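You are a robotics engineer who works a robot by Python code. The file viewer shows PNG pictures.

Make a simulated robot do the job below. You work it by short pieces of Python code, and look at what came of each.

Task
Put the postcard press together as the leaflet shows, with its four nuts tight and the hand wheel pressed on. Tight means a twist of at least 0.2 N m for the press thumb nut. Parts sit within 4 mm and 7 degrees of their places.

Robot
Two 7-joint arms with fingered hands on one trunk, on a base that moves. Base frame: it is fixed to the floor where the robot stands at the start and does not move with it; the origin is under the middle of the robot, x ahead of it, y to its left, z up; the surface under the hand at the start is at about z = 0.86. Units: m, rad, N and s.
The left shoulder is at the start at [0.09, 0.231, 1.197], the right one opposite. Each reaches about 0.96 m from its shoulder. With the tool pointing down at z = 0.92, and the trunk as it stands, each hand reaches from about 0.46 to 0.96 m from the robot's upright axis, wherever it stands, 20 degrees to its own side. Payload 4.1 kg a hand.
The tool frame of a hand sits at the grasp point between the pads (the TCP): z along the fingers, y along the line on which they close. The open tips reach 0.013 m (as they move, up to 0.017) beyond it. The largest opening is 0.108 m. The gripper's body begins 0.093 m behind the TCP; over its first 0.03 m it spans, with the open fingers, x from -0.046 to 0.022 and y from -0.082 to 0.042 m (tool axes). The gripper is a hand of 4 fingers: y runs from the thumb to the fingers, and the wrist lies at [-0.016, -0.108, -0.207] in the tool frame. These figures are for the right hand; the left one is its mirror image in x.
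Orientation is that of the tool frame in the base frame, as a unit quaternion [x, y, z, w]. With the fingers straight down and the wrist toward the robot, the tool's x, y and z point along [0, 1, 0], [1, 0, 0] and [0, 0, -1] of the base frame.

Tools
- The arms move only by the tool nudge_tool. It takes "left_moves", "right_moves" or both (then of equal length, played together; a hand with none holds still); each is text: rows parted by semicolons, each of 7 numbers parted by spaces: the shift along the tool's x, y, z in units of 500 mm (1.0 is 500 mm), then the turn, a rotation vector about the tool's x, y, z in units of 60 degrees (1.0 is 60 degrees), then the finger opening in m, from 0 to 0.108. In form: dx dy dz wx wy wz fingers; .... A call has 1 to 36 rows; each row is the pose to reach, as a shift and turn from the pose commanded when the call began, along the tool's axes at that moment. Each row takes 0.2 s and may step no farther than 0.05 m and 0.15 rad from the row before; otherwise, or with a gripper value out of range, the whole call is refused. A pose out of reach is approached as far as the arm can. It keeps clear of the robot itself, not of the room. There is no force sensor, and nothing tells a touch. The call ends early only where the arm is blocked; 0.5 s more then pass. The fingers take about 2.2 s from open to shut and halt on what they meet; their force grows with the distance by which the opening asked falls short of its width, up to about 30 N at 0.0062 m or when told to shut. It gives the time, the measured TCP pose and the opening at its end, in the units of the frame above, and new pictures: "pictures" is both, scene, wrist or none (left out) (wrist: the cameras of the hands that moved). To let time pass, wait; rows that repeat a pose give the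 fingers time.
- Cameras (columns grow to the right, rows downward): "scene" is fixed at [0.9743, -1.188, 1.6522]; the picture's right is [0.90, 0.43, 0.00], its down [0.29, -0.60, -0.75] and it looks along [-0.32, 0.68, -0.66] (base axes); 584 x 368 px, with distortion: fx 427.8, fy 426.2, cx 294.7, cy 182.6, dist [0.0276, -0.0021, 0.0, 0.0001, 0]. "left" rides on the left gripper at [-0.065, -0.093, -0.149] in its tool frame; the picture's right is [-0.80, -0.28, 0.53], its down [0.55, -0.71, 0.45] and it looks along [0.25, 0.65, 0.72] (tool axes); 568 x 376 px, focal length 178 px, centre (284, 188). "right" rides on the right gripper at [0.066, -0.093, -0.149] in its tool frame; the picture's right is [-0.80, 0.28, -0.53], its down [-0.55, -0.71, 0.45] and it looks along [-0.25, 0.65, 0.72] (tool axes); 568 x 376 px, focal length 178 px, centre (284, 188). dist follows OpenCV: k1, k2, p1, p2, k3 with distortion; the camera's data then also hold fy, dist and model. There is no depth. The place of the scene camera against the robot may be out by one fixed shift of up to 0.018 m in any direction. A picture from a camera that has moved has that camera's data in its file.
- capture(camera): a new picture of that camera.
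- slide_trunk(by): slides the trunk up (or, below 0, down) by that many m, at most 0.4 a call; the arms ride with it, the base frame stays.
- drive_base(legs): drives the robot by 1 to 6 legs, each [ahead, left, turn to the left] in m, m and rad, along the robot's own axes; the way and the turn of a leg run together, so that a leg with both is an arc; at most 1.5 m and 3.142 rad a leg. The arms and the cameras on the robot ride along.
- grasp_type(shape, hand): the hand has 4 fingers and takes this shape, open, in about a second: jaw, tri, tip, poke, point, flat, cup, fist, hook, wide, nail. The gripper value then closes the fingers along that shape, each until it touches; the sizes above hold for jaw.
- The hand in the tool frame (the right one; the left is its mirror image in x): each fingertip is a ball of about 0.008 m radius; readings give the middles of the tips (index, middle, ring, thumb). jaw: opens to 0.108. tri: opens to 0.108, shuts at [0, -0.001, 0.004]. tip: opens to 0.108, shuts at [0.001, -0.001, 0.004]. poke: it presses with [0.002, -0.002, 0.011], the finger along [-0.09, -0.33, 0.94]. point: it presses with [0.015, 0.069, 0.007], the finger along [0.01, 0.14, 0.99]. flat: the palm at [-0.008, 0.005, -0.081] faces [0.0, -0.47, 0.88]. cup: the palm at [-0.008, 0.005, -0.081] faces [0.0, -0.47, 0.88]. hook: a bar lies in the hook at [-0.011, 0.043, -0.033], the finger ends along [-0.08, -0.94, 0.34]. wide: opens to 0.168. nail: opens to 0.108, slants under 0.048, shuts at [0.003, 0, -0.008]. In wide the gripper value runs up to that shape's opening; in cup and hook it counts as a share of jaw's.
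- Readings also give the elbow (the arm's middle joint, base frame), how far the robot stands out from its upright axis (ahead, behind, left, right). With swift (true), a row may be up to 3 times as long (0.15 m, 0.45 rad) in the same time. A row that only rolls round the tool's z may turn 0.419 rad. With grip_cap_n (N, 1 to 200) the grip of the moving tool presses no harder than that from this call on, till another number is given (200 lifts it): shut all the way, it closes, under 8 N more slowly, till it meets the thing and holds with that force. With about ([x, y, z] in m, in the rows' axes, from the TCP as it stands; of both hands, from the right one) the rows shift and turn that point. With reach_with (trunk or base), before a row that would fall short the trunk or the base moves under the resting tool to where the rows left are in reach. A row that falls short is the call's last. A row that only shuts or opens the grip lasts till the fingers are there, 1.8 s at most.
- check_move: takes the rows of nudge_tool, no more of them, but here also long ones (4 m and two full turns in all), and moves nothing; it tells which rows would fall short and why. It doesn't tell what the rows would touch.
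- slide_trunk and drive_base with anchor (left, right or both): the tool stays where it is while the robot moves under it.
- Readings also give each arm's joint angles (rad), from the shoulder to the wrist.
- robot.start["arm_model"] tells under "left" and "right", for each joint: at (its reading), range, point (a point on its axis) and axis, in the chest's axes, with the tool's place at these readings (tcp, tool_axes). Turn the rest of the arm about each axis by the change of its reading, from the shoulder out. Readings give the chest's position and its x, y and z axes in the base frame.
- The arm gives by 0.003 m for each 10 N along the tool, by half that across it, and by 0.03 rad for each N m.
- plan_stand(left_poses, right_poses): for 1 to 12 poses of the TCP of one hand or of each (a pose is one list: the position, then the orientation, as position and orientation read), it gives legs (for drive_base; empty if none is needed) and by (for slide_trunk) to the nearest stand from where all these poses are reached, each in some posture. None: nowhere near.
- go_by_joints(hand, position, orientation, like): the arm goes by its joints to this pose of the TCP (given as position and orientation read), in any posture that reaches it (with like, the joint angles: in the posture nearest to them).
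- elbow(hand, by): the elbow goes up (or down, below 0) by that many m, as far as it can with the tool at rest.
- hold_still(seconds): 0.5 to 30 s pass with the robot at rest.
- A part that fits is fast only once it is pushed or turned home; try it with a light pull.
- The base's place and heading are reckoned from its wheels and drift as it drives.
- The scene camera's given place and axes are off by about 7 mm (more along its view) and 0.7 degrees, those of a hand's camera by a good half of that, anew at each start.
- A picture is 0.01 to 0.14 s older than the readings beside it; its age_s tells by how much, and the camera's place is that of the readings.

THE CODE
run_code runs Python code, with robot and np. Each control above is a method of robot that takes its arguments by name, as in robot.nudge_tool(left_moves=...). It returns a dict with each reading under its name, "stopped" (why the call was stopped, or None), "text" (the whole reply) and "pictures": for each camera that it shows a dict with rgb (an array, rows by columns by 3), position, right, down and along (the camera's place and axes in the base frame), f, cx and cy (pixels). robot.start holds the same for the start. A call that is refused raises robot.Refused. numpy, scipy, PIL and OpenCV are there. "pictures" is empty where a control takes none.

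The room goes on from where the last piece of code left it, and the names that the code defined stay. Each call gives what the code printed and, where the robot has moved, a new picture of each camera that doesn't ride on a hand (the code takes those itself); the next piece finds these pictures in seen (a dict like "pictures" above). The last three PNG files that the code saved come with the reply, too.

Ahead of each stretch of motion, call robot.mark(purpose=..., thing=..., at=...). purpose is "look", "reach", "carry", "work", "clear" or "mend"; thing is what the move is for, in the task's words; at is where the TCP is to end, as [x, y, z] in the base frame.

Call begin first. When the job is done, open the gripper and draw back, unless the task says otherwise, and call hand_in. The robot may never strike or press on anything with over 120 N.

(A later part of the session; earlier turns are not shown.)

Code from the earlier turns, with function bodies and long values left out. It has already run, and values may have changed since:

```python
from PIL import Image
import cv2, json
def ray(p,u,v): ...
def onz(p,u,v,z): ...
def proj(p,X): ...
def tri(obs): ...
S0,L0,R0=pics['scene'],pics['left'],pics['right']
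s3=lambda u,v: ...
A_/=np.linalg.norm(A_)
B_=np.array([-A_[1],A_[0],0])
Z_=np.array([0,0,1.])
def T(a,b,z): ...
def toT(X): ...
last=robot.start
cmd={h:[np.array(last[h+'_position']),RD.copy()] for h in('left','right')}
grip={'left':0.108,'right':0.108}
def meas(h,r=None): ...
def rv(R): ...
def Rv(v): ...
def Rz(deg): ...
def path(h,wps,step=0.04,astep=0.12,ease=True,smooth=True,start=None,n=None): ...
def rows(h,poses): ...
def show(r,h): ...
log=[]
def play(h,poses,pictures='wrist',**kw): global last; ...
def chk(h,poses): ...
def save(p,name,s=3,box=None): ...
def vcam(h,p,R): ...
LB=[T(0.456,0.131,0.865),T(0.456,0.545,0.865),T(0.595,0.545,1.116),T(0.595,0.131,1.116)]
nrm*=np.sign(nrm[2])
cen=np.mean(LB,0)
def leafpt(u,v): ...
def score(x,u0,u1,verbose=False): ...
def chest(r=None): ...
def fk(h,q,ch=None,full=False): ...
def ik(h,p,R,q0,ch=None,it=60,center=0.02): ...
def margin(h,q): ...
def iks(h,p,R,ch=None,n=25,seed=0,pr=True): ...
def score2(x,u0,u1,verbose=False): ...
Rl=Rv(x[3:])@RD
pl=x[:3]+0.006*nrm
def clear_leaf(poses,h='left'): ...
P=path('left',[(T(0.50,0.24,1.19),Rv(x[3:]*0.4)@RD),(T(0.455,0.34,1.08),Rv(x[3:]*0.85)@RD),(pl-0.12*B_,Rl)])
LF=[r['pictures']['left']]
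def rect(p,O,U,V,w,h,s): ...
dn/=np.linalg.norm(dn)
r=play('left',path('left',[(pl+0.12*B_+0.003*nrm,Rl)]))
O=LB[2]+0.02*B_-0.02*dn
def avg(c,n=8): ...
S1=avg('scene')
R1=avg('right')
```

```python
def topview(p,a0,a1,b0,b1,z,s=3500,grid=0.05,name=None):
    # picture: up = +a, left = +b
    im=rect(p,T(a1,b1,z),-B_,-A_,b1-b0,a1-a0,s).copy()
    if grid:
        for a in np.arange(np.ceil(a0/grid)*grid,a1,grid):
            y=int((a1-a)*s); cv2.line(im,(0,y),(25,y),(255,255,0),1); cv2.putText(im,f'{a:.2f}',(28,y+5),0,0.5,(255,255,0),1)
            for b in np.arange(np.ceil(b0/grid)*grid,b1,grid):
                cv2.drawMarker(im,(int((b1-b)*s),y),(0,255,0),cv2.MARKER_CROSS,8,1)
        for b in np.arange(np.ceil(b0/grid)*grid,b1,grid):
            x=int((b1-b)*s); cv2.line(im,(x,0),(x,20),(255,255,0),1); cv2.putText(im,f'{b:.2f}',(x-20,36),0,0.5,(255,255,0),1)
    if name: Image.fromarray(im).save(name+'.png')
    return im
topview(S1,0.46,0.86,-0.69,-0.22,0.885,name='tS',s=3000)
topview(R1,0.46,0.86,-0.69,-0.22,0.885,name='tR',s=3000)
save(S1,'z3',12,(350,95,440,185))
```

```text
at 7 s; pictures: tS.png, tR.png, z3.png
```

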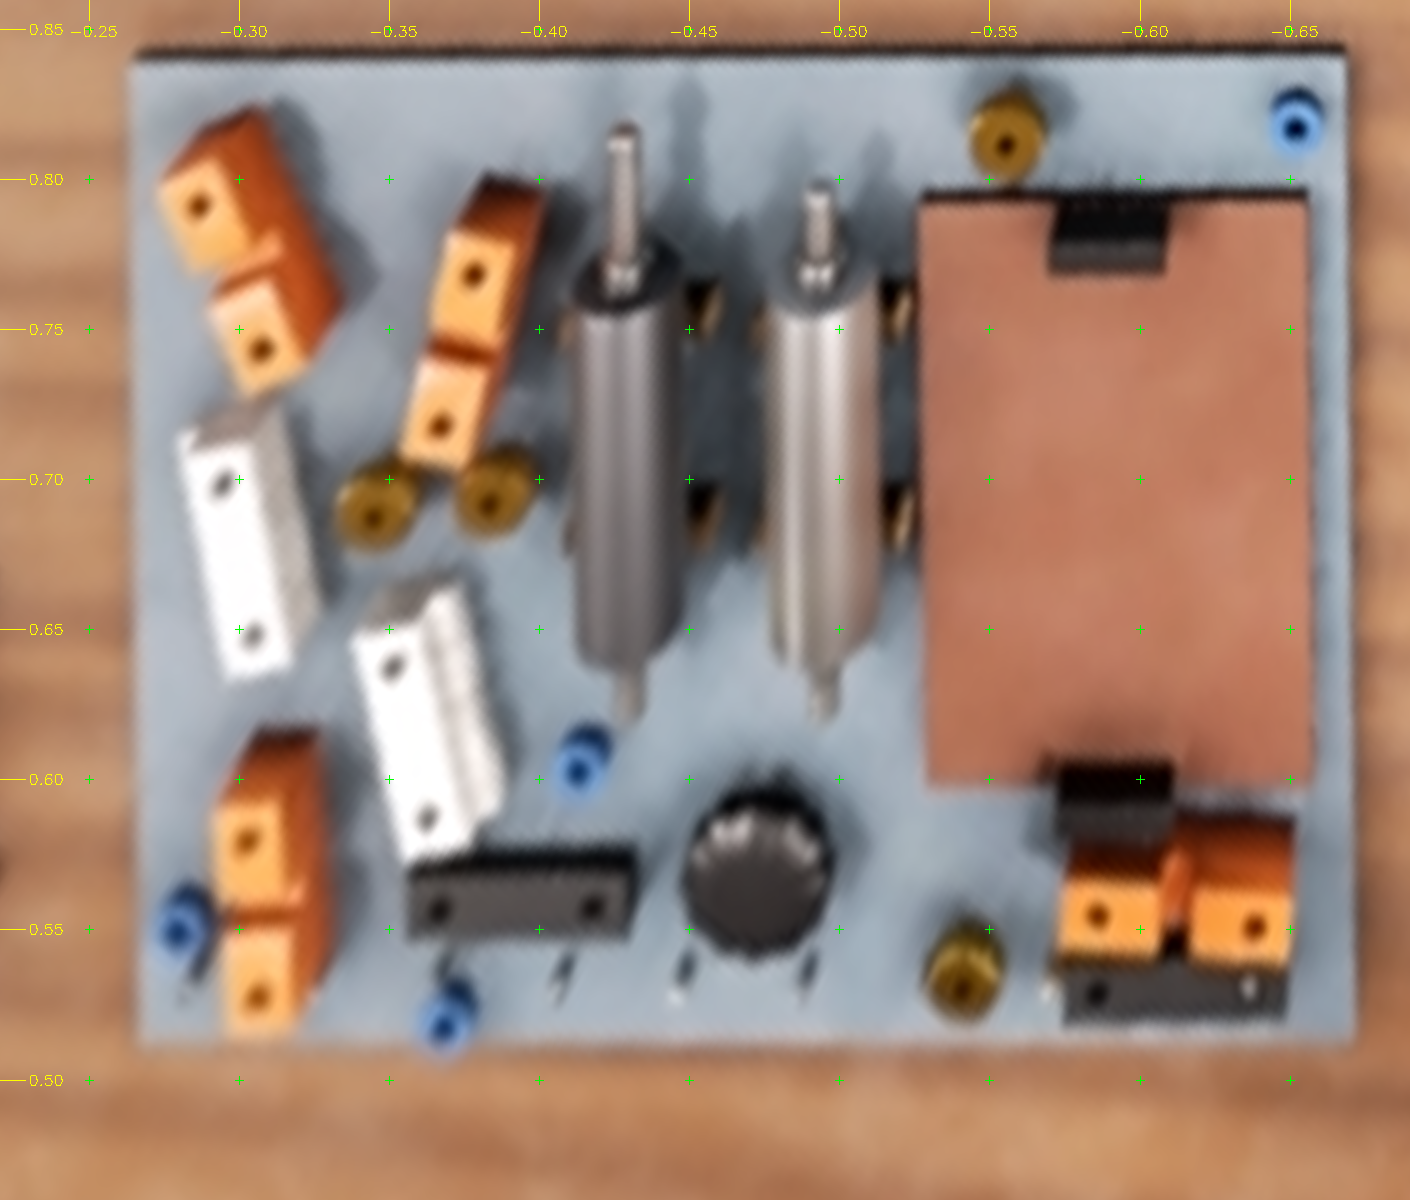

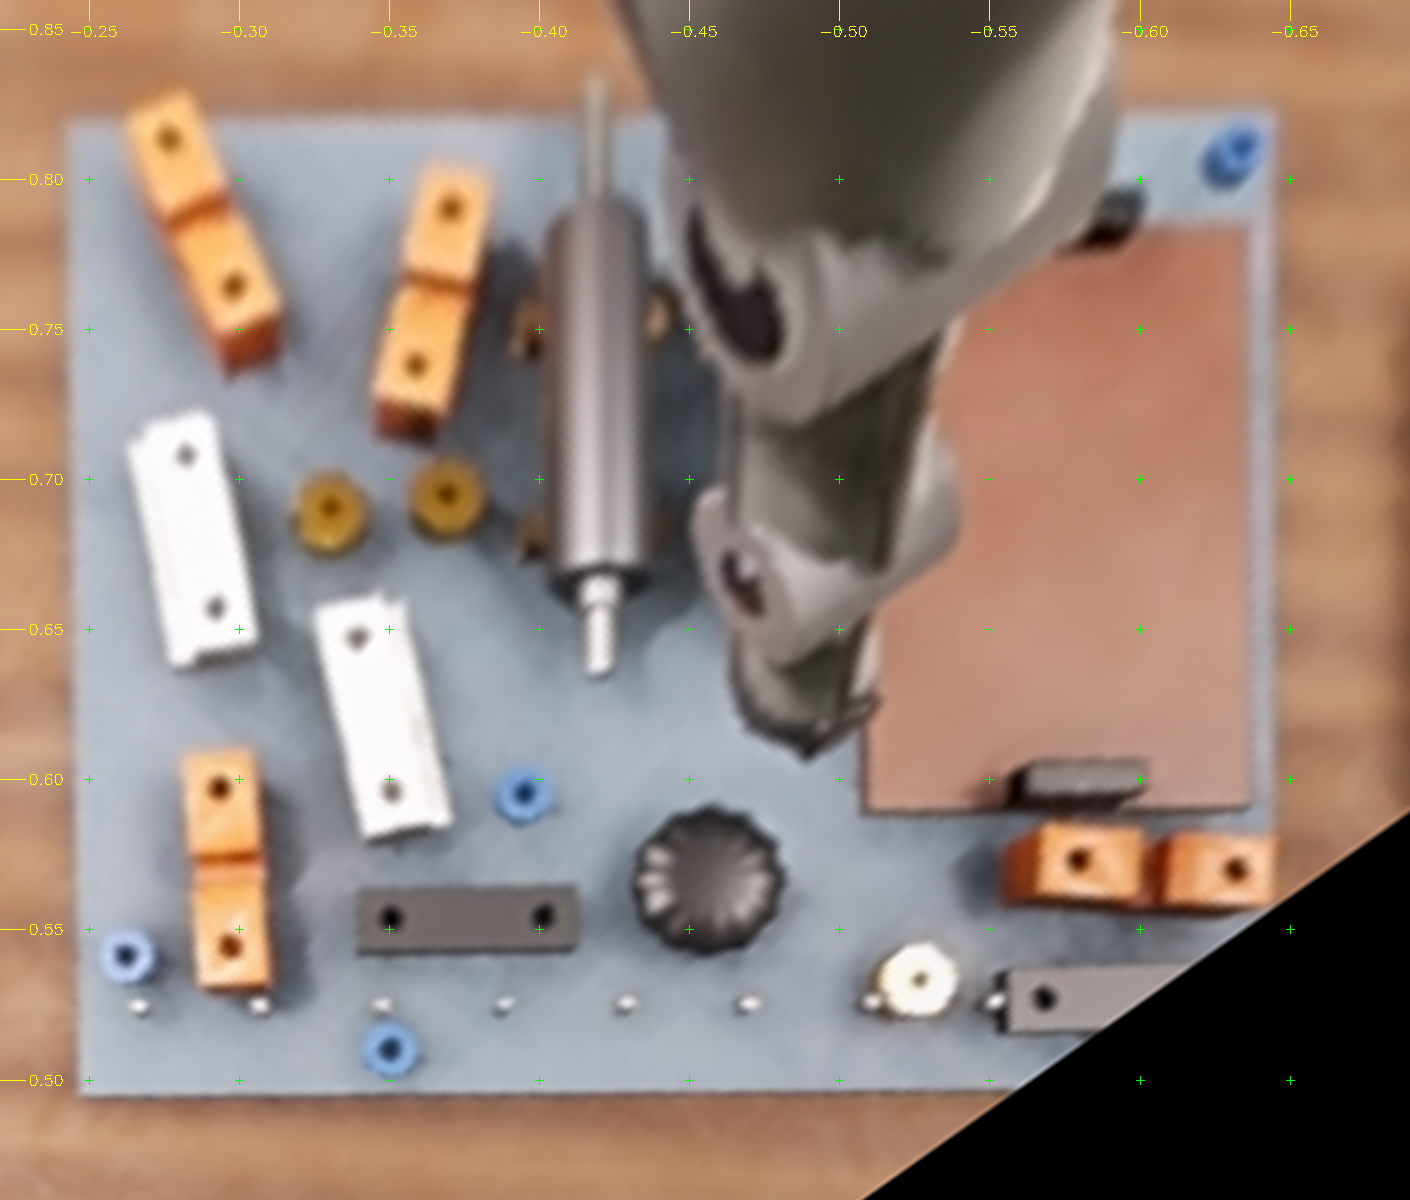

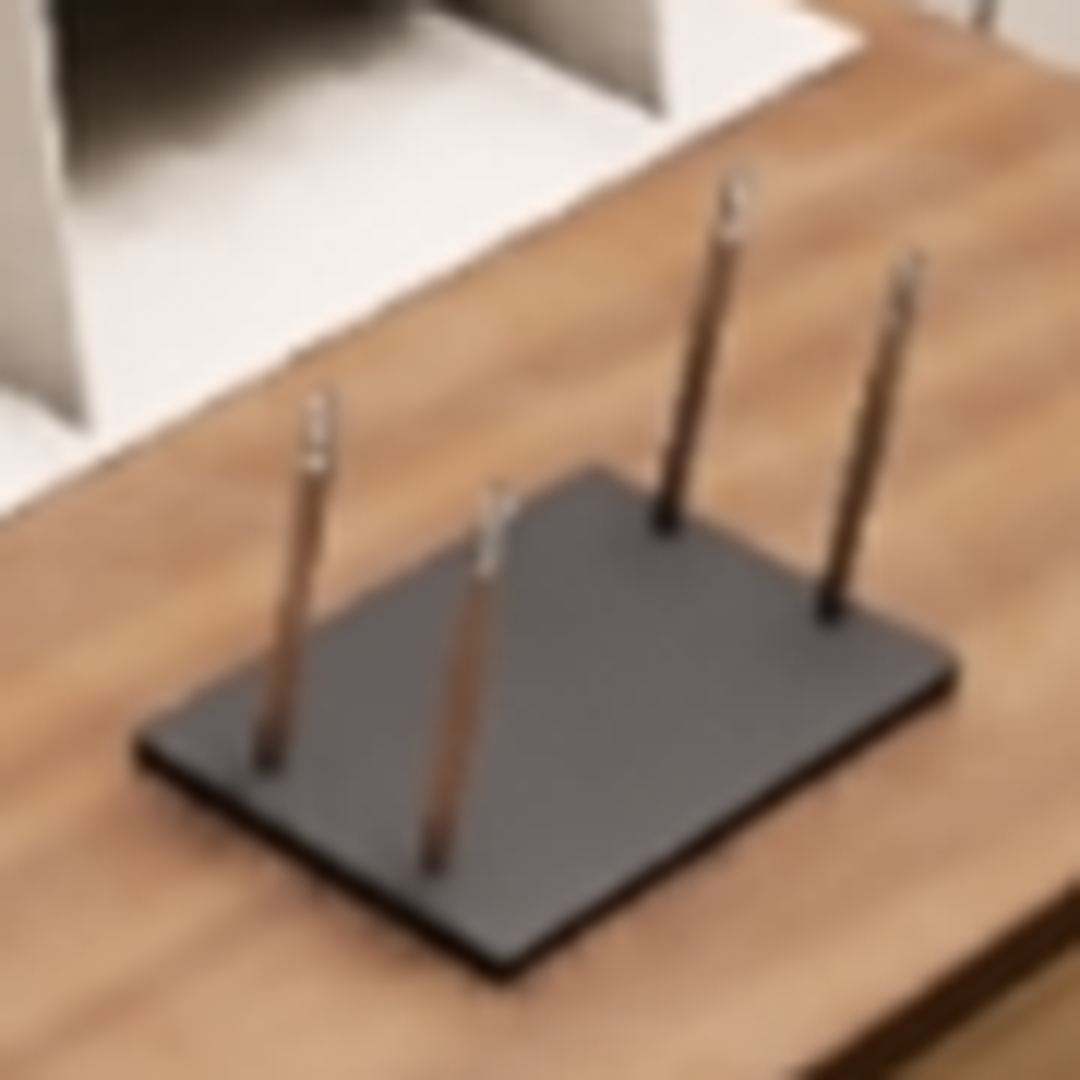

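```python
cm=[pl-0.12*B_,pl-0.005*B_,pl+0.12*B_+0.003*nrm]
for r,c,pc in zip(log,LF,cm):
    p,R=meas('left',r); Rc=np.array([c['right'],c['down'],c['along']]).T
    pf,Rf=fk('left',r['left_joint angles'],chest(r))
    print('cam in meas',R.T@(c['position']-p)*1000,'cam in cmd',Rl.T@(c['position']-pc)*1000,'rot',rv(R.T@Rc),rv(Rl.T@Rc),'fk-meas',(pf-p)*1000,r['right_position'],r['chest position'],r['robot x, y, heading'])
print(R1['position'],R0['position'])
print(last['text'])
# leaflet from the three pictures
save(LF[2],'lf2',3); save(R1,'r1',3)
```

```text
cam in meas [ -65.6358  -91.7947 -148.6127] cam in cmd [ -63.9817  -91.6348 -150.6582] rot [-0.5963 -0.8384 -2.4666] [-0.5959 -0.8337 -2.4691] fk-meas [-3.392   2.0476  1.1819] [0.3789, -0.5584, 1.1824] [0.0021, -0.0017, 1.1683] [-0.0014, -0.0016, -0.0]
cam in meas [ -64.6924  -91.7642 -148.1136] cam in cmd [ -63.2172  -90.8292 -150.1349] rot [-0.5978 -0.8374 -2.4667] [-0.5974 -0.8327 -2.4692] fk-meas [-2.9055  3.4719  1.1662] [0.379, -0.5583, 1.1824] [0.0033, -0.0003, 1.1721] [-0.0014, -0.0016, -0.0]
cam in meas [ -65.6933  -91.9726 -149.2946] cam in cmd [ -63.699   -90.6251 -150.4959] rot [-0.5991 -0.8358 -2.4677] [-0.5987 -0.8311 -2.4702] fk-meas [-2.1835  2.8827  2.249 ] [0.3781, -0.5586, 1.1824] [0.0032, 0.0001, 1.1721] [-0.0014, -0.0016, -0.0]
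[ 0.2859 -0.4942  1.3299] [ 0.2867 -0.4944  1.3296]
clock: 7.3
left_position: [0.6368, 0.3664, 0.9853]
left_orientation: [0.566, 0.77, 0.096, 0.278]
left_width: 0.1081
left_shape: jaw
left_fingertips: [[-0.0093, 0.0612, 0.004], [0.0103, 0.0618, 0.0034], [0.0276, 0.0625, -0.0009], [0.0069, -0.0607, 0.0019]]
left_joint angles: [1.358, 1.592, -1.531, 2.168, -2.848, 0.855, -1.107]
left_elbow: [0.2222, 0.5876, 1.27]
right_position: [0.3781, -0.5586, 1.1824]
right_orientation: [0.707, 0.708, 0.0, -0.001]
right_width: 0.1077
right_shape: jaw
right_fingertips: [[0.009, 0.0614, 0.0039], [-0.0095, 0.0624, 0.0042], [-0.0277, 0.0612, 0.0006], [-0.0072, -0.0611, 0.0028]]
right_joint angles: [-0.298, 1.412, 1.112, 2.183, 1.651, -1.74, 0.428]
right_elbow: [0.0352, -0.622, 1.1413]
left joints allow a turn about the tool's z of: [1.92, -6.283]
trunk travel left (down, up): [-0.675, 0.265]
robot x, y, heading: [-0.0014, -0.0016, -0.0]
stands out: [0.703, 0.289, 0.667, 0.688]
chest position: [0.0032, 0.0001, 1.1721]
chest axes: [[1.0, 0.0, -0.0023], [0.0, 1.0, 0.0005], [0.0023, -0.0005, 1.0]]
at 7 s; pictures: lf2.png, r1.png
```

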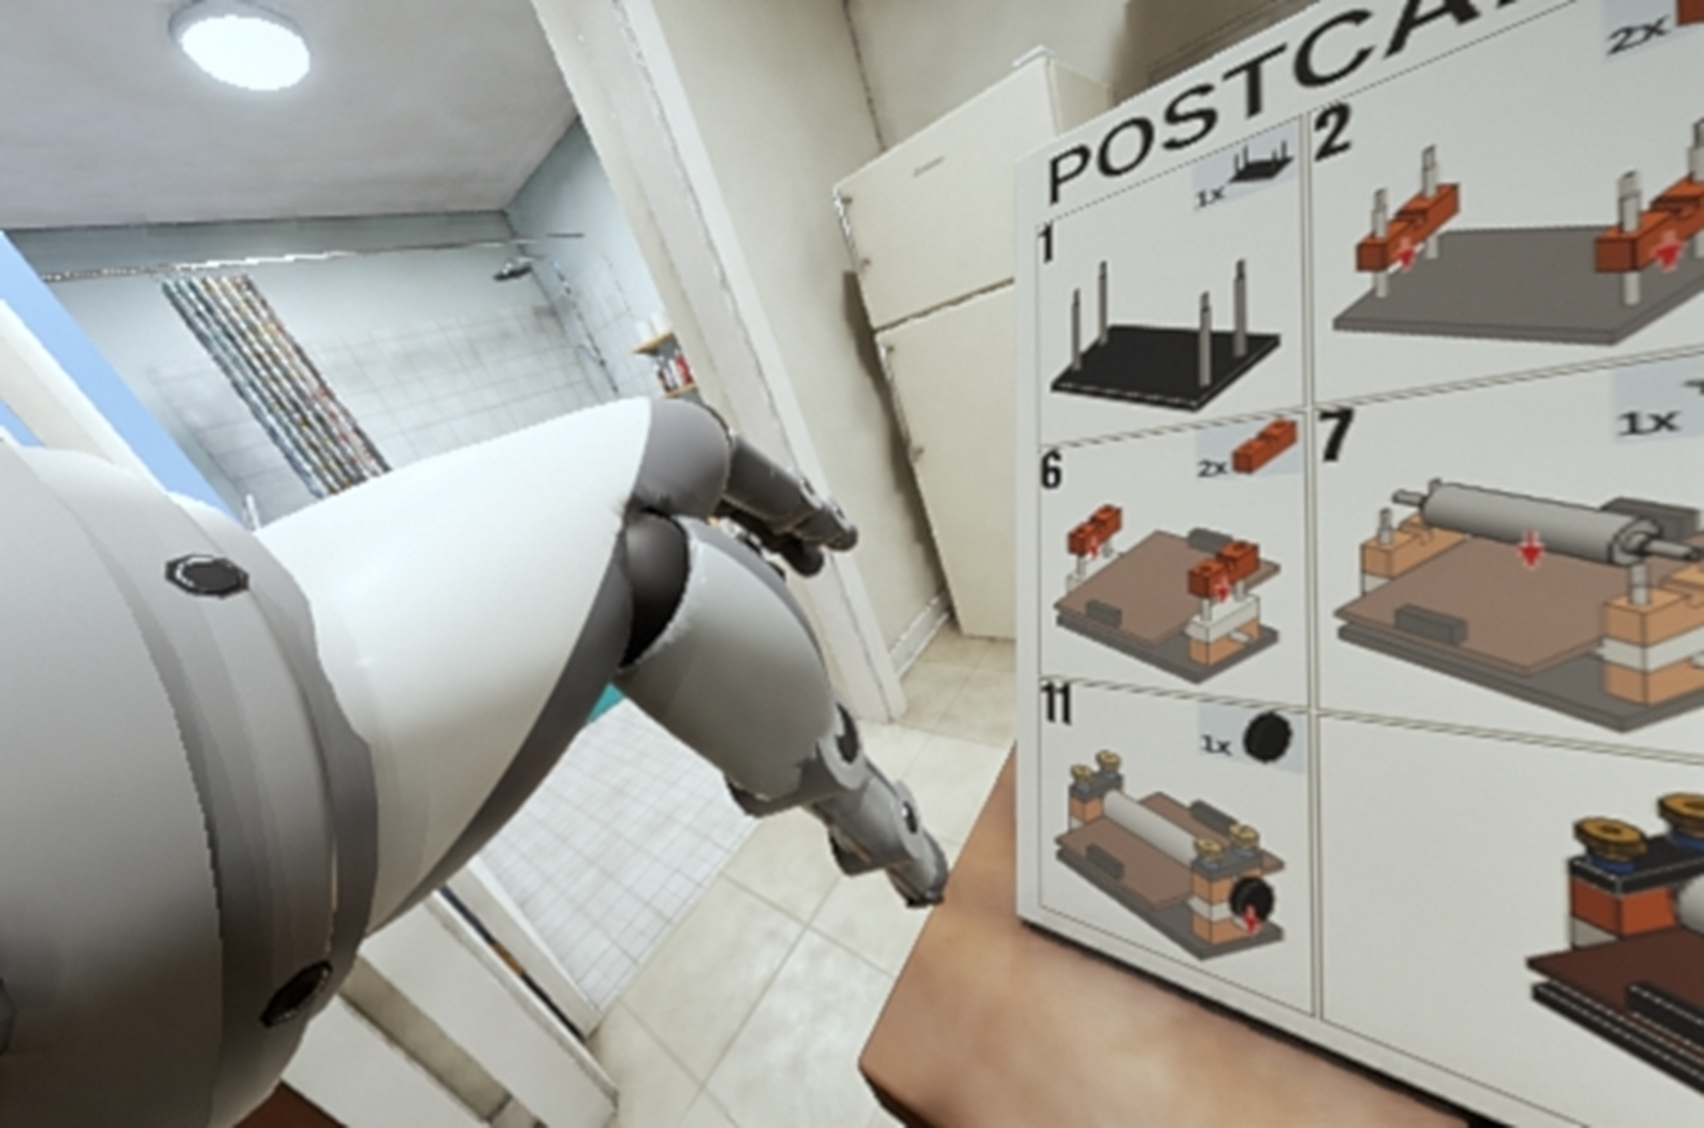

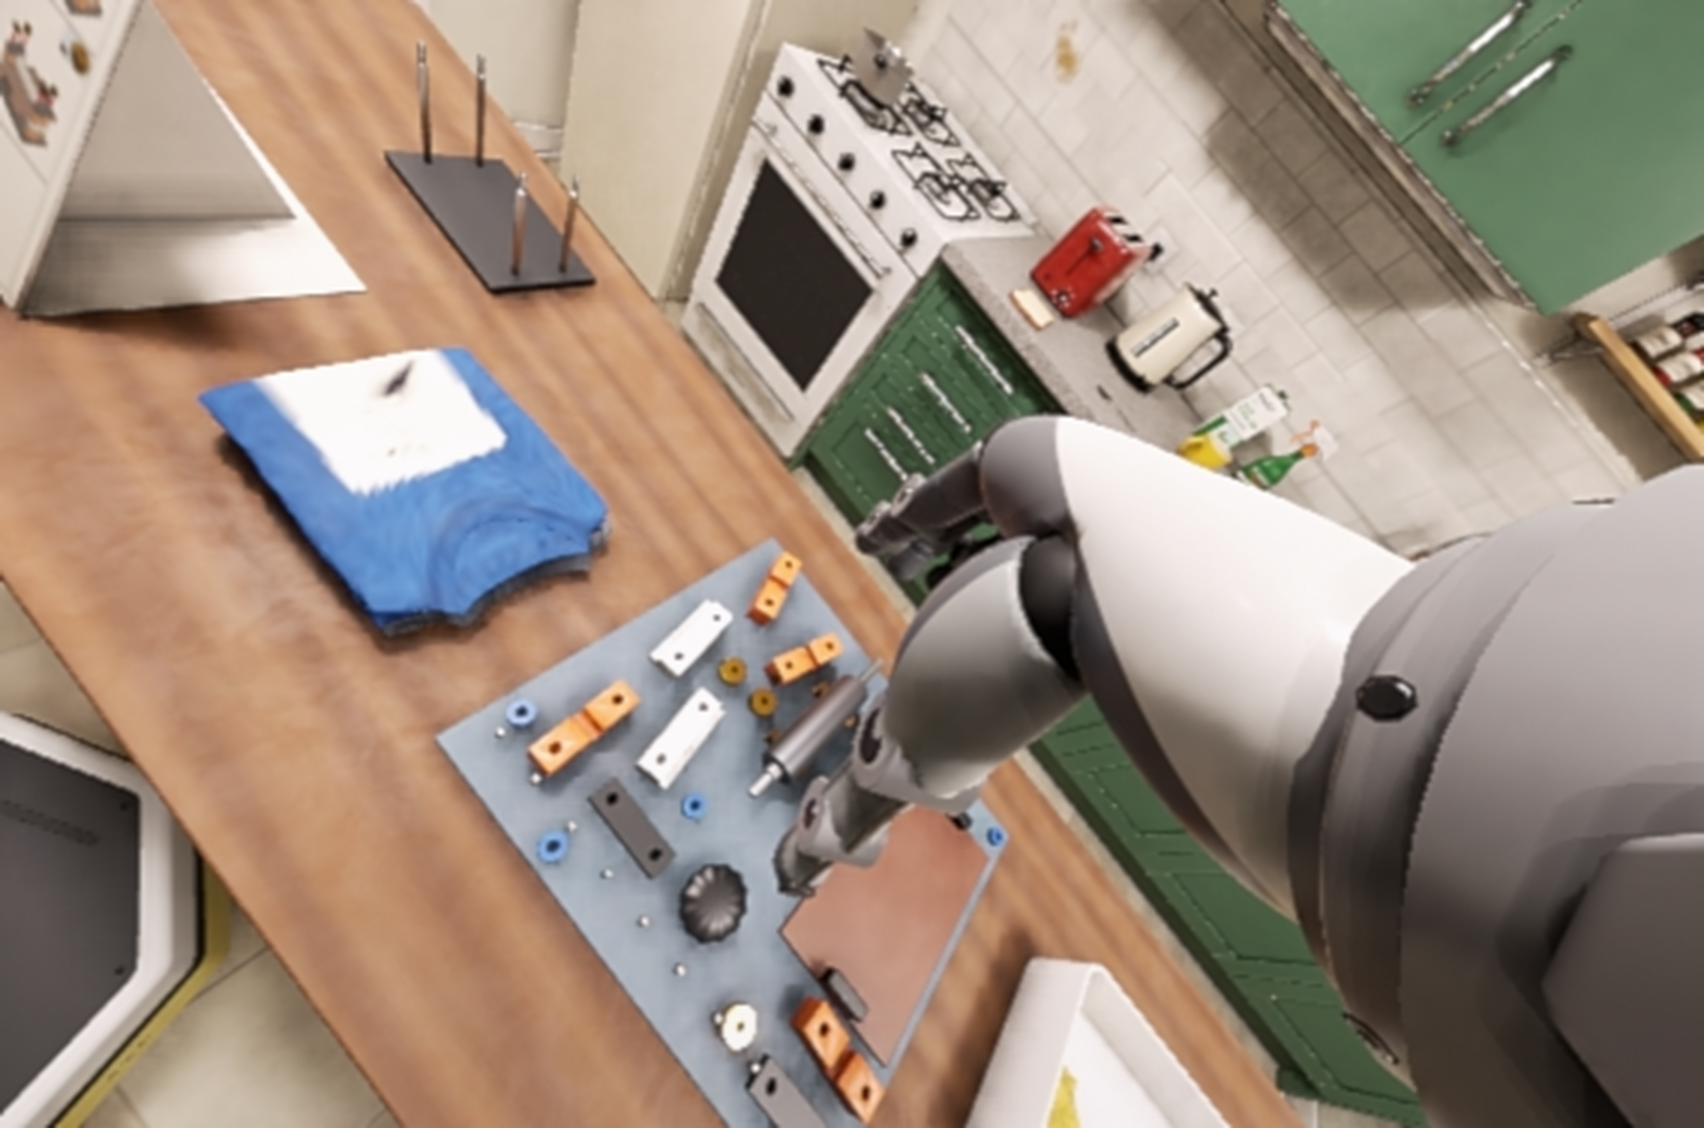

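```python
for uv,z in [((192,840),0.28),((197,955),0.28),((0,1128),0.28),((150,775),0.28),((0,712),0.28),((232,960),0.1),((225,895),0.1),((60,1128),0.1)]:
    X=onz(R1,*s3(*uv),z); print(uv,X,toT(X))
for uv in [(0,580),(150,790),(392,1128)]: print('edge',toT(onz(R1,*s3(*uv),0.865)))
print('leaf top left',toT(onz(LF[2],*s3(1016,168),1.116)),'bot left',toT(onz(LF[2],*s3(1022,925),0.865)),'table corner',toT(onz(LF[2],*s3(860,1065),0.865)))
# leaflet plane by matching the three pictures
sift=cv2.SIFT_create()
def feats(p):
    g=cv2.resize(cv2.cvtColor(p['rgb'],cv2.COLOR_RGB2GRAY),None,fx=3,fy=3,interpolation=cv2.INTER_CUBIC); return sift.detectAndCompute(g,None)
def back(p,x,y,O,s):
    return proj(p,O-B_*x/s+dn*y/s)
O1_=LB[2]+0.06*B_-0.02*dn
for (xa,ya),(xb,yb) in [((565,570),(595,570)),((563,993),(600,988)),((560,163),(585,160)),((137,22),(165,15))]:
    X,e=tri([(LF[1],*back(LF[1],xa,ya,O1_,4500)),(LF[2],*back(LF[2],xb,yb,O1_,4500))]); print(toT(X),e,(X-cen)@nrm)
```

```text
(192, 840) [ 0.2403 -0.1957  0.28  ] [ 0.2987 -0.0826  0.28  ]
(197, 955) [ 0.1502 -0.2893  0.28  ] [ 0.2538 -0.2046  0.28  ]
(0, 1128) [ 0.0007 -0.2634  0.28  ] [ 0.1065 -0.2409  0.28  ]
(150, 775) [ 0.2819 -0.108   0.28  ] [0.3015 0.0144 0.28  ]
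(0, 712) [0.2843 0.0493 0.28  ] [0.2405 0.1594 0.28  ]
(232, 960) [ 0.1329 -0.2922  0.1   ] [ 0.2391 -0.2142  0.1   ]
(225, 895) [ 0.1909 -0.2276  0.1   ] [ 0.2663 -0.1317  0.1   ]
(60, 1128) [-0.0383 -0.2714  0.1   ] [ 0.074  -0.2639  0.1   ]
edge [ 0.3873 -0.045   0.865 ]
edge [ 0.3871 -0.1894  0.865 ]
edge [ 0.387  -0.4123  0.865 ]
leaf top left [0.5301 0.5426 1.116 ] bot left [0.4388 0.558  0.865 ] table corner [0.371  0.5911 0.865 ]
[0.5328 0.4728 1.0259] [3.824053927742181e-05, 3.8240539277192265e-05] 0.010760291135382988
[0.4881 0.4717 0.9498] [0.0005038010355254608, 0.0005038010355254886] 0.013005009917933666
[0.5764 0.4749 1.1014] [0.00032867936842944067, 0.0003286793684293338] 0.009217179874195734
[0.589  0.5633 1.1277] [0.0006544994848234619, 0.0006544994848236511] 0.01091324634799592
at 7 s; pictures: none, as the robot has not moved
```

```python
RT=np.array([B_,A_,-Z_]).T   # tool down, y along +a
def Rtool(psi,lean=0,pitch=0):
    # psi: yaw of tool y from +a toward +b. lean>0: the hand's body leans toward tool -x. pitch>0: body leans toward tool +y
    return Rz(psi)@RT@Rv([0,np.radians(lean),0])@Rv([np.radians(pitch),0,0])
print(toT(Rtool(0,25)@[-0.016,-0.108,-0.207]),toT(Rtool(0,0,20)@[-0.016,-0.108,-0.207]))
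LEAF=np.array([T(0.44+(0.589-0.44)*v,b,0.865+(1.128-0.865)*v) for v in np.linspace(0,1,20) for b in np.linspace(0.128,0.565,30)])
def segd(P,a,b):
    d=b-a;t=np.clip((P-a)@d/(d@d),0,1);return np.linalg.norm(P-a-t[:,None]*d,axis=1).min()
def armclear(h,q,ch=None):
    p,R,pts,ax=fk(h,q,ch,True)
    sx=1 if h=='right' else -1
    return min(segd(LEAF,pts[2],pts[3])-0.06,segd(LEAF,pts[3],pts[4])-0.06,segd(LEAF,pts[4],pts[5])-0.05,segd(LEAF,pts[5],p+R@[0,-0.02,-0.09])-0.05,np.linalg.norm(LEAF-(p+R@[sx*0.066,-0.093,-0.149]),axis=1).min()-0.03)
K={'O4':(T(0.568,-0.59,0.89),Rtool(90,25)),'O4b':(T(0.568,-0.59,0.89),Rtool(-90,25)),'O1':(T(0.775,-0.288,0.89),Rtool(23,25)),'O3':(T(0.568,-0.296,0.89),Rtool(4,25)),
'rolD':(T(0.715,-0.418,0.895),Rtool(90)),'rolL':(T(0.715,-0.48,0.895),Rtool(90)),'bed':(T(0.598,-0.575,0.885),Rtool(0)),'spF':(T(0.815,-0.635,0.87),Rtool(-30)),'nutF':(T(0.81,-0.54,0.875),Rtool(-60)),
'pR':(T(0.793,0.133,0.89),Rtool(0,25)),'pL':(T(0.793,0.287,0.89),Rtool(0,25)),'pLh':(T(0.793,0.287,1.02),Rtool(0,25)),'pM':(T(0.793,0.21,0.895),Rtool(0,0)),'pM2':(T(0.793,0.21,0.895),Rtool(0,20)),'pBed':(T(0.698,0.21,0.925),Rtool(0,0)),'pBedF':(T(0.888,0.21,0.925),Rtool(0,0)),
'nFL':(T(0.818,0.287,0.98),Rtool(40)),'nFL-':(T(0.818,0.287,0.98),Rtool(-20)),'nFL+':(T(0.818,0.287,0.98),Rtool(100)),'wheel':(T(0.793,0.09,0.893),Rtool(0,45))}
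def stand(a,b,dth,dz):
    R=Rz(dth);return (T(a,b,1.171+dz)+R@[0.003,0,0],R)
qR=np.array(last['right_joint angles'])
for st in [(0.05,0.0,0,0.05),(0.05,0.06,0,0.10)]:
    ch=stand(*st);print(st)
    q0,_=ik('right',T(0.6,-0.3,1.0),Rtool(0),qR,ch)
    for k,(p,R) in K.items():
        q=q0
        for f in np.linspace(0.2,1,5):
            q,e=ik('right',T(0.6,-0.3,1.0)*(1-f)+f*p,Rv(f*rv(R@RT.T))@RT,q,ch,it=25)
        print(f'{k:6s}',round(e,3),q.round(2),'m',margin('right',q).min().round(2),'el',toT(fk('right',q,ch,True)[2][3]).round(2),'clr',round(armclear('right',q,ch),3))
```

```text
[-0.108  -0.102   0.1808] [-0.0307 -0.016   0.2315]
(0.05, 0.0, 0, 0.05)
O4     0.0 [-0.    1.4  -0.06  0.85  2.03 -1.96 -1.65] m 0.05 el [ 0.39 -0.52  1.16] clr 0.474
O4b    0.0 [-0.07  0.3   0.96  2.06 -0.15 -1.61  1.15] m 0.4 el [ 0.26 -0.32  0.86] clr 0.406
O1     0.0 [-0.    1.2   0.02  1.67  1.56 -0.94  0.14] m 0.84 el [ 0.38 -0.5   1.09] clr 0.442
O3     0.0 [-0.6   0.74  0.47  2.39  0.98 -1.1   0.62] m 0.12 el [ 0.14 -0.5   0.99] clr 0.408
rolD   0.0 [ 0.01  1.3   0.11  1.39  1.91 -1.51 -1.36] m 0.5 el [ 0.39 -0.51  1.12] clr 0.468
rolL   0.0 [ 0.06  1.31  0.12  1.17  1.91 -1.61 -1.52] m 0.39 el [ 0.4  -0.51  1.13] clr 0.465
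bed    0.0 [-0.52  0.76  0.82  1.92  0.98 -1.28 -0.  ] m 0.59 el [ 0.17 -0.5   0.99] clr 0.49
spF    0.0 [ 0.01  1.21  0.07  1.15  0.83 -0.95  0.66] m 1.06 el [ 0.38 -0.5   1.09] clr 0.464
nutF   0.0 [ 0.11  1.33 -0.33  1.44  0.7  -1.3   1.61] m 0.71 el [ 0.41 -0.5   1.13] clr 0.463
pR     0.0 [ 0.66  0.66 -0.74  1.74  0.39 -1.2   1.51] m 0.78 el [ 0.52 -0.26  1.  ] clr 0.098
pL     0.0 [ 0.89  0.36 -0.85  1.37  0.32 -1.19  1.57] m 0.76 el [ 0.53 -0.11  1.01] clr 0.041
pLh    0.0 [ 1.14  0.54 -0.97  1.54  0.59 -1.33  1.7 ] m 0.68 el [ 0.59 -0.13  1.12] clr 0.037
pM     0.0 [ 1.11  0.52 -1.18  1.44  0.57 -1.47  1.56] m 0.54 el [ 0.58 -0.13  1.1 ] clr 0.031
pM2    0.0 [ 0.84  0.53 -0.87  1.57  0.39 -1.29  1.56] m 0.72 el [ 0.55 -0.18  1.02] clr 0.053
pBed   0.0 [ 1.19  0.61 -1.32  1.8   0.67 -1.65  1.84] m 0.36 el [ 0.6  -0.15  1.14] clr -0.047
pBedF  0.0 [ 1.22  0.44 -1.13  1.04  0.66 -1.29  1.32] m 0.72 el [ 0.58 -0.09  1.13] clr 0.071
nFL    0.0 [ 1.29  0.52 -1.15  1.28  0.92 -1.09  0.8 ] m 0.92 el [ 0.6  -0.1   1.17] clr 0.066
nFL-   0.0 [ 1.44  0.28 -1.33  0.98  0.87 -1.57  1.77] m 0.44 el [ 0.56 -0.    1.19] clr 0.004
nFL+   0.0 [ 1.39  0.3  -0.74  0.58  1.54 -1.29 -0.92] m 0.55 el [ 0.57 -0.02  1.19] clr 0.063
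wheel  0.0 [ 0.4   0.64 -0.46  1.8   0.46 -0.9   1.41] m 0.71 el [ 0.45 -0.31  0.95] clr 0.138
(0.05, 0.06, 0, 0.1)
O4     0.047 [ 0.51  1.24 -0.19  0.1   1.45 -1.99 -2.16] m 0.02 el [ 0.49 -0.38  1.19] clr 0.401
O4b    0.0 [-0.08  0.32  1.05  1.85 -0.09 -1.4   1.1 ] m 0.61 el [ 0.25 -0.27  0.92] clr 0.375
O1     0.0 [-0.    1.07  0.15  1.47  1.56 -1.06 -0.12] m 0.94 el [ 0.37 -0.43  1.09] clr 0.427
O3     0.0 [-0.58  0.62  0.56  2.21  1.1  -1.12  0.32] m 0.3 el [ 0.13 -0.41  1.02] clr 0.408
rolD   0.0 [ 0.09  1.23  0.08  1.11  1.84 -1.58 -1.59] m 0.42 el [ 0.4  -0.44  1.15] clr 0.429
rolL   0.0 [ 0.26  1.23  0.05  0.75  1.74 -1.72 -1.82] m 0.28 el [ 0.44 -0.42  1.16] clr 0.416
bed    0.0 [-0.45  0.75  0.85  1.67  1.01 -1.21 -0.24] m 0.7 el [ 0.19 -0.43  1.03] clr 0.457
spF    0.0 [ 0.23  1.11  0.11  0.7   0.87 -0.82  0.26] m 0.66 el [ 0.43 -0.4   1.12] clr 0.41
nutF   0.0 [ 0.12  1.06 -0.02  1.15  0.45 -1.24  1.28] m 0.77 el [ 0.41 -0.41  1.09] clr 0.416
pR     0.0 [ 0.49  0.67 -0.63  1.74  0.36 -1.11  1.39] m 0.78 el [ 0.48 -0.23  1.02] clr 0.098
pL     0.0 [ 0.71  0.39 -0.75  1.44  0.24 -1.14  1.48] m 0.79 el [ 0.5  -0.1   1.02] clr 0.032
pLh    0.0 [ 0.94  0.59 -0.87  1.65  0.49 -1.32  1.63] m 0.69 el [ 0.57 -0.12  1.11] clr 0.03
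pM     0.0 [ 0.89  0.56 -1.03  1.51  0.4  -1.46  1.46] m 0.55 el [ 0.56 -0.12  1.09] clr 0.026
pM2    0.0 [ 0.66  0.55 -0.76  1.61  0.3  -1.22  1.45] m 0.79 el [ 0.51 -0.16  1.03] clr 0.05
pBed   0.0 [ 0.9   0.63 -1.13  1.86  0.43 -1.69  1.67] m 0.32 el [ 0.56 -0.14  1.1 ] clr -0.049
pBedF  0.0 [ 1.05  0.52 -1.03  1.16  0.54 -1.27  1.29] m 0.74 el [ 0.58 -0.08  1.13] clr 0.066
nFL    0.0 [ 1.13  0.62 -1.09  1.41  0.83 -1.07  0.79] m 0.94 el [ 0.59 -0.1   1.17] clr 0.065
nFL-   0.0 [ 1.26  0.41 -1.24  1.2   0.71 -1.61  1.8 ] m 0.4 el [ 0.58 -0.01  1.19] clr 0.008
nFL+   0.0 [ 1.21  0.47 -0.79  0.9   1.57 -1.24 -0.85] m 0.76 el [ 0.59 -0.04  1.19] clr 0.081
wheel  0.0 [ 0.27  0.66 -0.37  1.76  0.54 -0.78  1.25] m 0.75 el [ 0.42 -0.28  0.98] clr 0.138
at 7 s; pictures: none, as the robot has not moved
```

```python
def sync(r):
    """after trunk/base moves: shift the commanded poses by the robot's own displacement"""
    global last
    for h in('left','right'):
        p0,R0_=meas(h,last);p1,R1_=meas(h,r)
        cmd[h]=[cmd[h][0]+p1-p0,R1_@R0_.T@cmd[h][1]]
    last=r
robot.mark(purpose='reach',thing='first orange bearing block',at=[float(v) for v in T(0.775,-0.288,0.89)])
r=robot.slide_trunk(by=0.05); sync(r); print(r['stopped'],r['chest position'])
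r=robot.drive_base(legs=[[0.05*A_[0],0.05*A_[1],0]]); sync(r); print(r['text'])
r=robot.grasp_type(shape='tri',hand='right'); last=r; print(r['right_fingertips'],r['right_width'])
R2=avg('right',4); save(R2,'r2')
show(r,'right');show(r,'left')
```

```text
None [0.0021, -0.0012, 1.2174]
clock: 10.1
left_position: [0.6825, 0.3456, 1.0351]
left_orientation: [0.566, 0.77, 0.096, 0.278]
left_width: 0.1081
left_shape: jaw
left_fingertips: [[-0.0093, 0.0612, 0.004], [0.0103, 0.0618, 0.0034], [0.0276, 0.0625, -0.0009], [0.0069, -0.0607, 0.0019]]
left_joint angles: [1.412, 1.595, -1.587, 2.175, -2.847, 0.855, -1.093]
left_elbow: [0.2702, 0.5688, 1.3209]
right_position: [0.4246, -0.5784, 1.2336]
right_orientation: [0.707, 0.708, 0.0, -0.001]
right_width: 0.1077
right_shape: jaw
right_fingertips: [[0.009, 0.0614, 0.0039], [-0.0095, 0.0624, 0.0042], [-0.0277, 0.0612, 0.0006], [-0.0072, -0.0611, 0.0028]]
right_joint angles: [-0.297, 1.417, 1.122, 2.178, 1.66, -1.747, 0.429]
right_elbow: [0.0839, -0.6422, 1.1947]
trunk travel left (down, up): [-0.725, 0.215]
robot x, y, heading: [0.0477, -0.0167, 0.004]
stands out: [0.702, 0.289, 0.665, 0.689]
chest position: [0.0496, -0.0207, 1.2182]
chest axes: [[1.0, 0.0001, -0.0027], [-0.0001, 1.0, 0.0007], [0.0027, -0.0007, 1.0]]
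[[0.0098, 0.0611, 0.0047], [-0.0095, 0.0624, 0.0042], [-0.0269, -0.0077, -0.0571], [-0.0072, -0.0611, 0.0028]] 0.1054
right t 11.0 p [ 0.4242 -0.5779  1.2336] T [ 0.6207 -0.3587  1.2336] err mm [-1.2  0.4  0.1] rot [0.001 0.001 0.001] w 0.1054 elbow T [ 0.335 -0.554  1.195] q [-0.297, 1.419, 1.119, 2.178, 1.658, -1.745, 0.429]  
left t 11.0 p [0.6821 0.346  1.0351] T [0.4856 0.5909 1.0351] err mm [-0.7288  2.7647  0.3663] rot [-0.002  0.004  0.   ] w 0.1081 elbow T [0.022 0.629 1.316] q [1.412, 1.595, -1.587, 2.173, -2.847, 0.855, -1.093]
at 11 s; pictures: scene, r2.png
```

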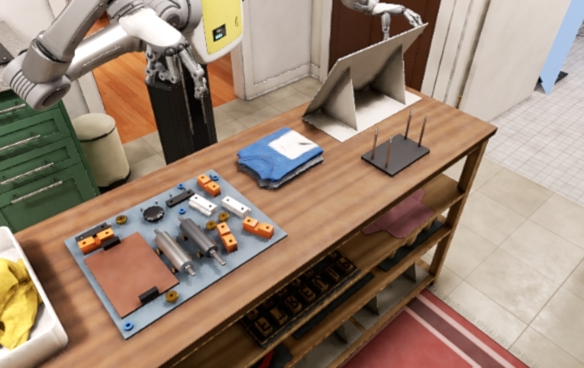

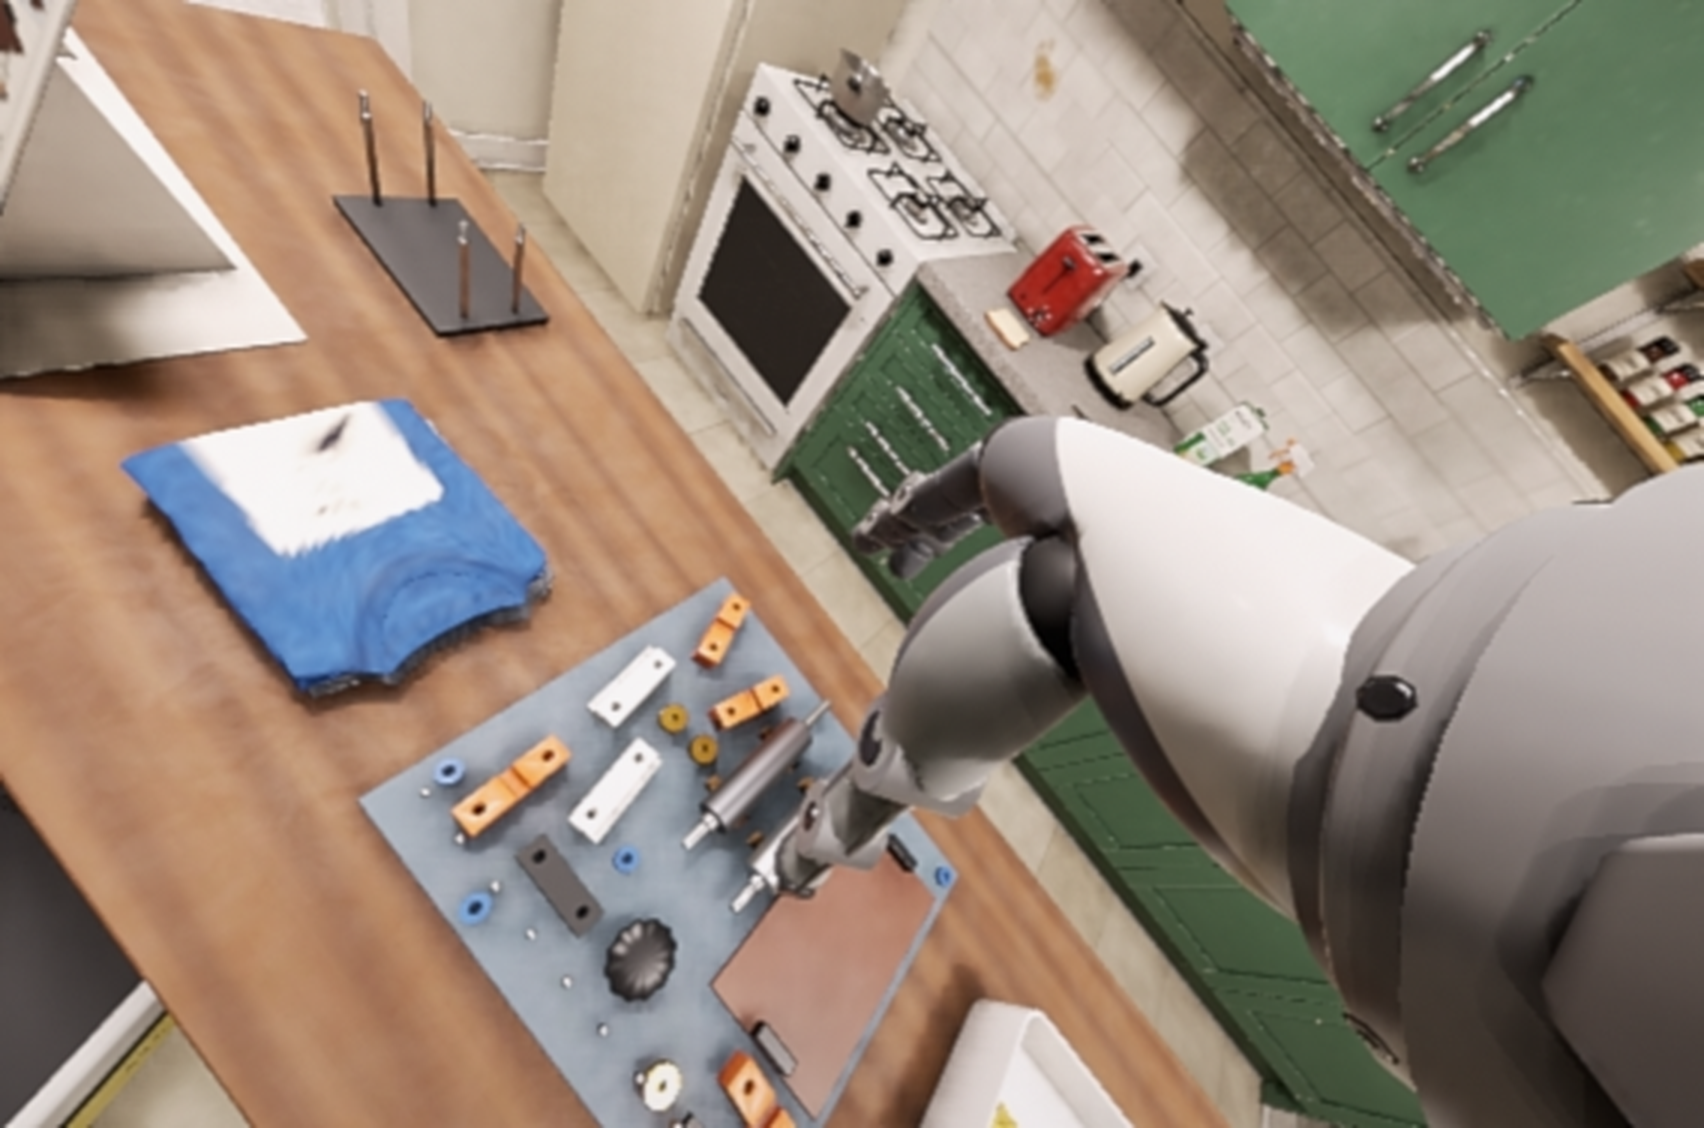

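```python
V={'R1':R1,'R2':R2}
RD_={}
def go(wps,name=None,n=4,**kw):
    pk={k:kw.pop(k) for k in ['step','astep','ease'] if k in kw}
    r=play('right',path('right',wps,**pk),pictures=None,**kw)
    if name:
        V[name]=avg('right',n); RD_[name]=(r,cmd['right'][0].copy(),cmd['right'][1].copy())
    return r
grip['right']=0.105
go([(T(0.715,-0.325,1.05),Rtool(14,18),0.102)],'R3')
go([(T(0.775,-0.288,0.95),Rtool(23,30),0.098)],'R4')
save(V['R3'],'a');save(V['R4'],'b')
```

```text
right t 12.9 p [ 0.5226 -0.5855  1.0481] T [ 0.7138 -0.3261  1.0481] err mm [-1.5171 -0.563  -1.9   ] rot [-0.002 -0.    -0.   ] w 0.1028 elbow T [ 0.328 -0.538  1.103] q [-0.232, 1.216, 0.578, 2.063, 1.389, -1.312, 0.52]  
right t 15.0 p [ 0.5923 -0.572   0.9509] T [ 0.7722 -0.2858  0.9509] err mm [-1.628   3.1682  0.9   ] rot [-0.     0.004 -0.002] w 0.0988 elbow T [ 0.384 -0.49   1.052] q [0.026, 1.098, 0.279, 1.714, 1.538, -1.215, 0.199]
at 15 s; pictures: scene, a.png, b.png
```

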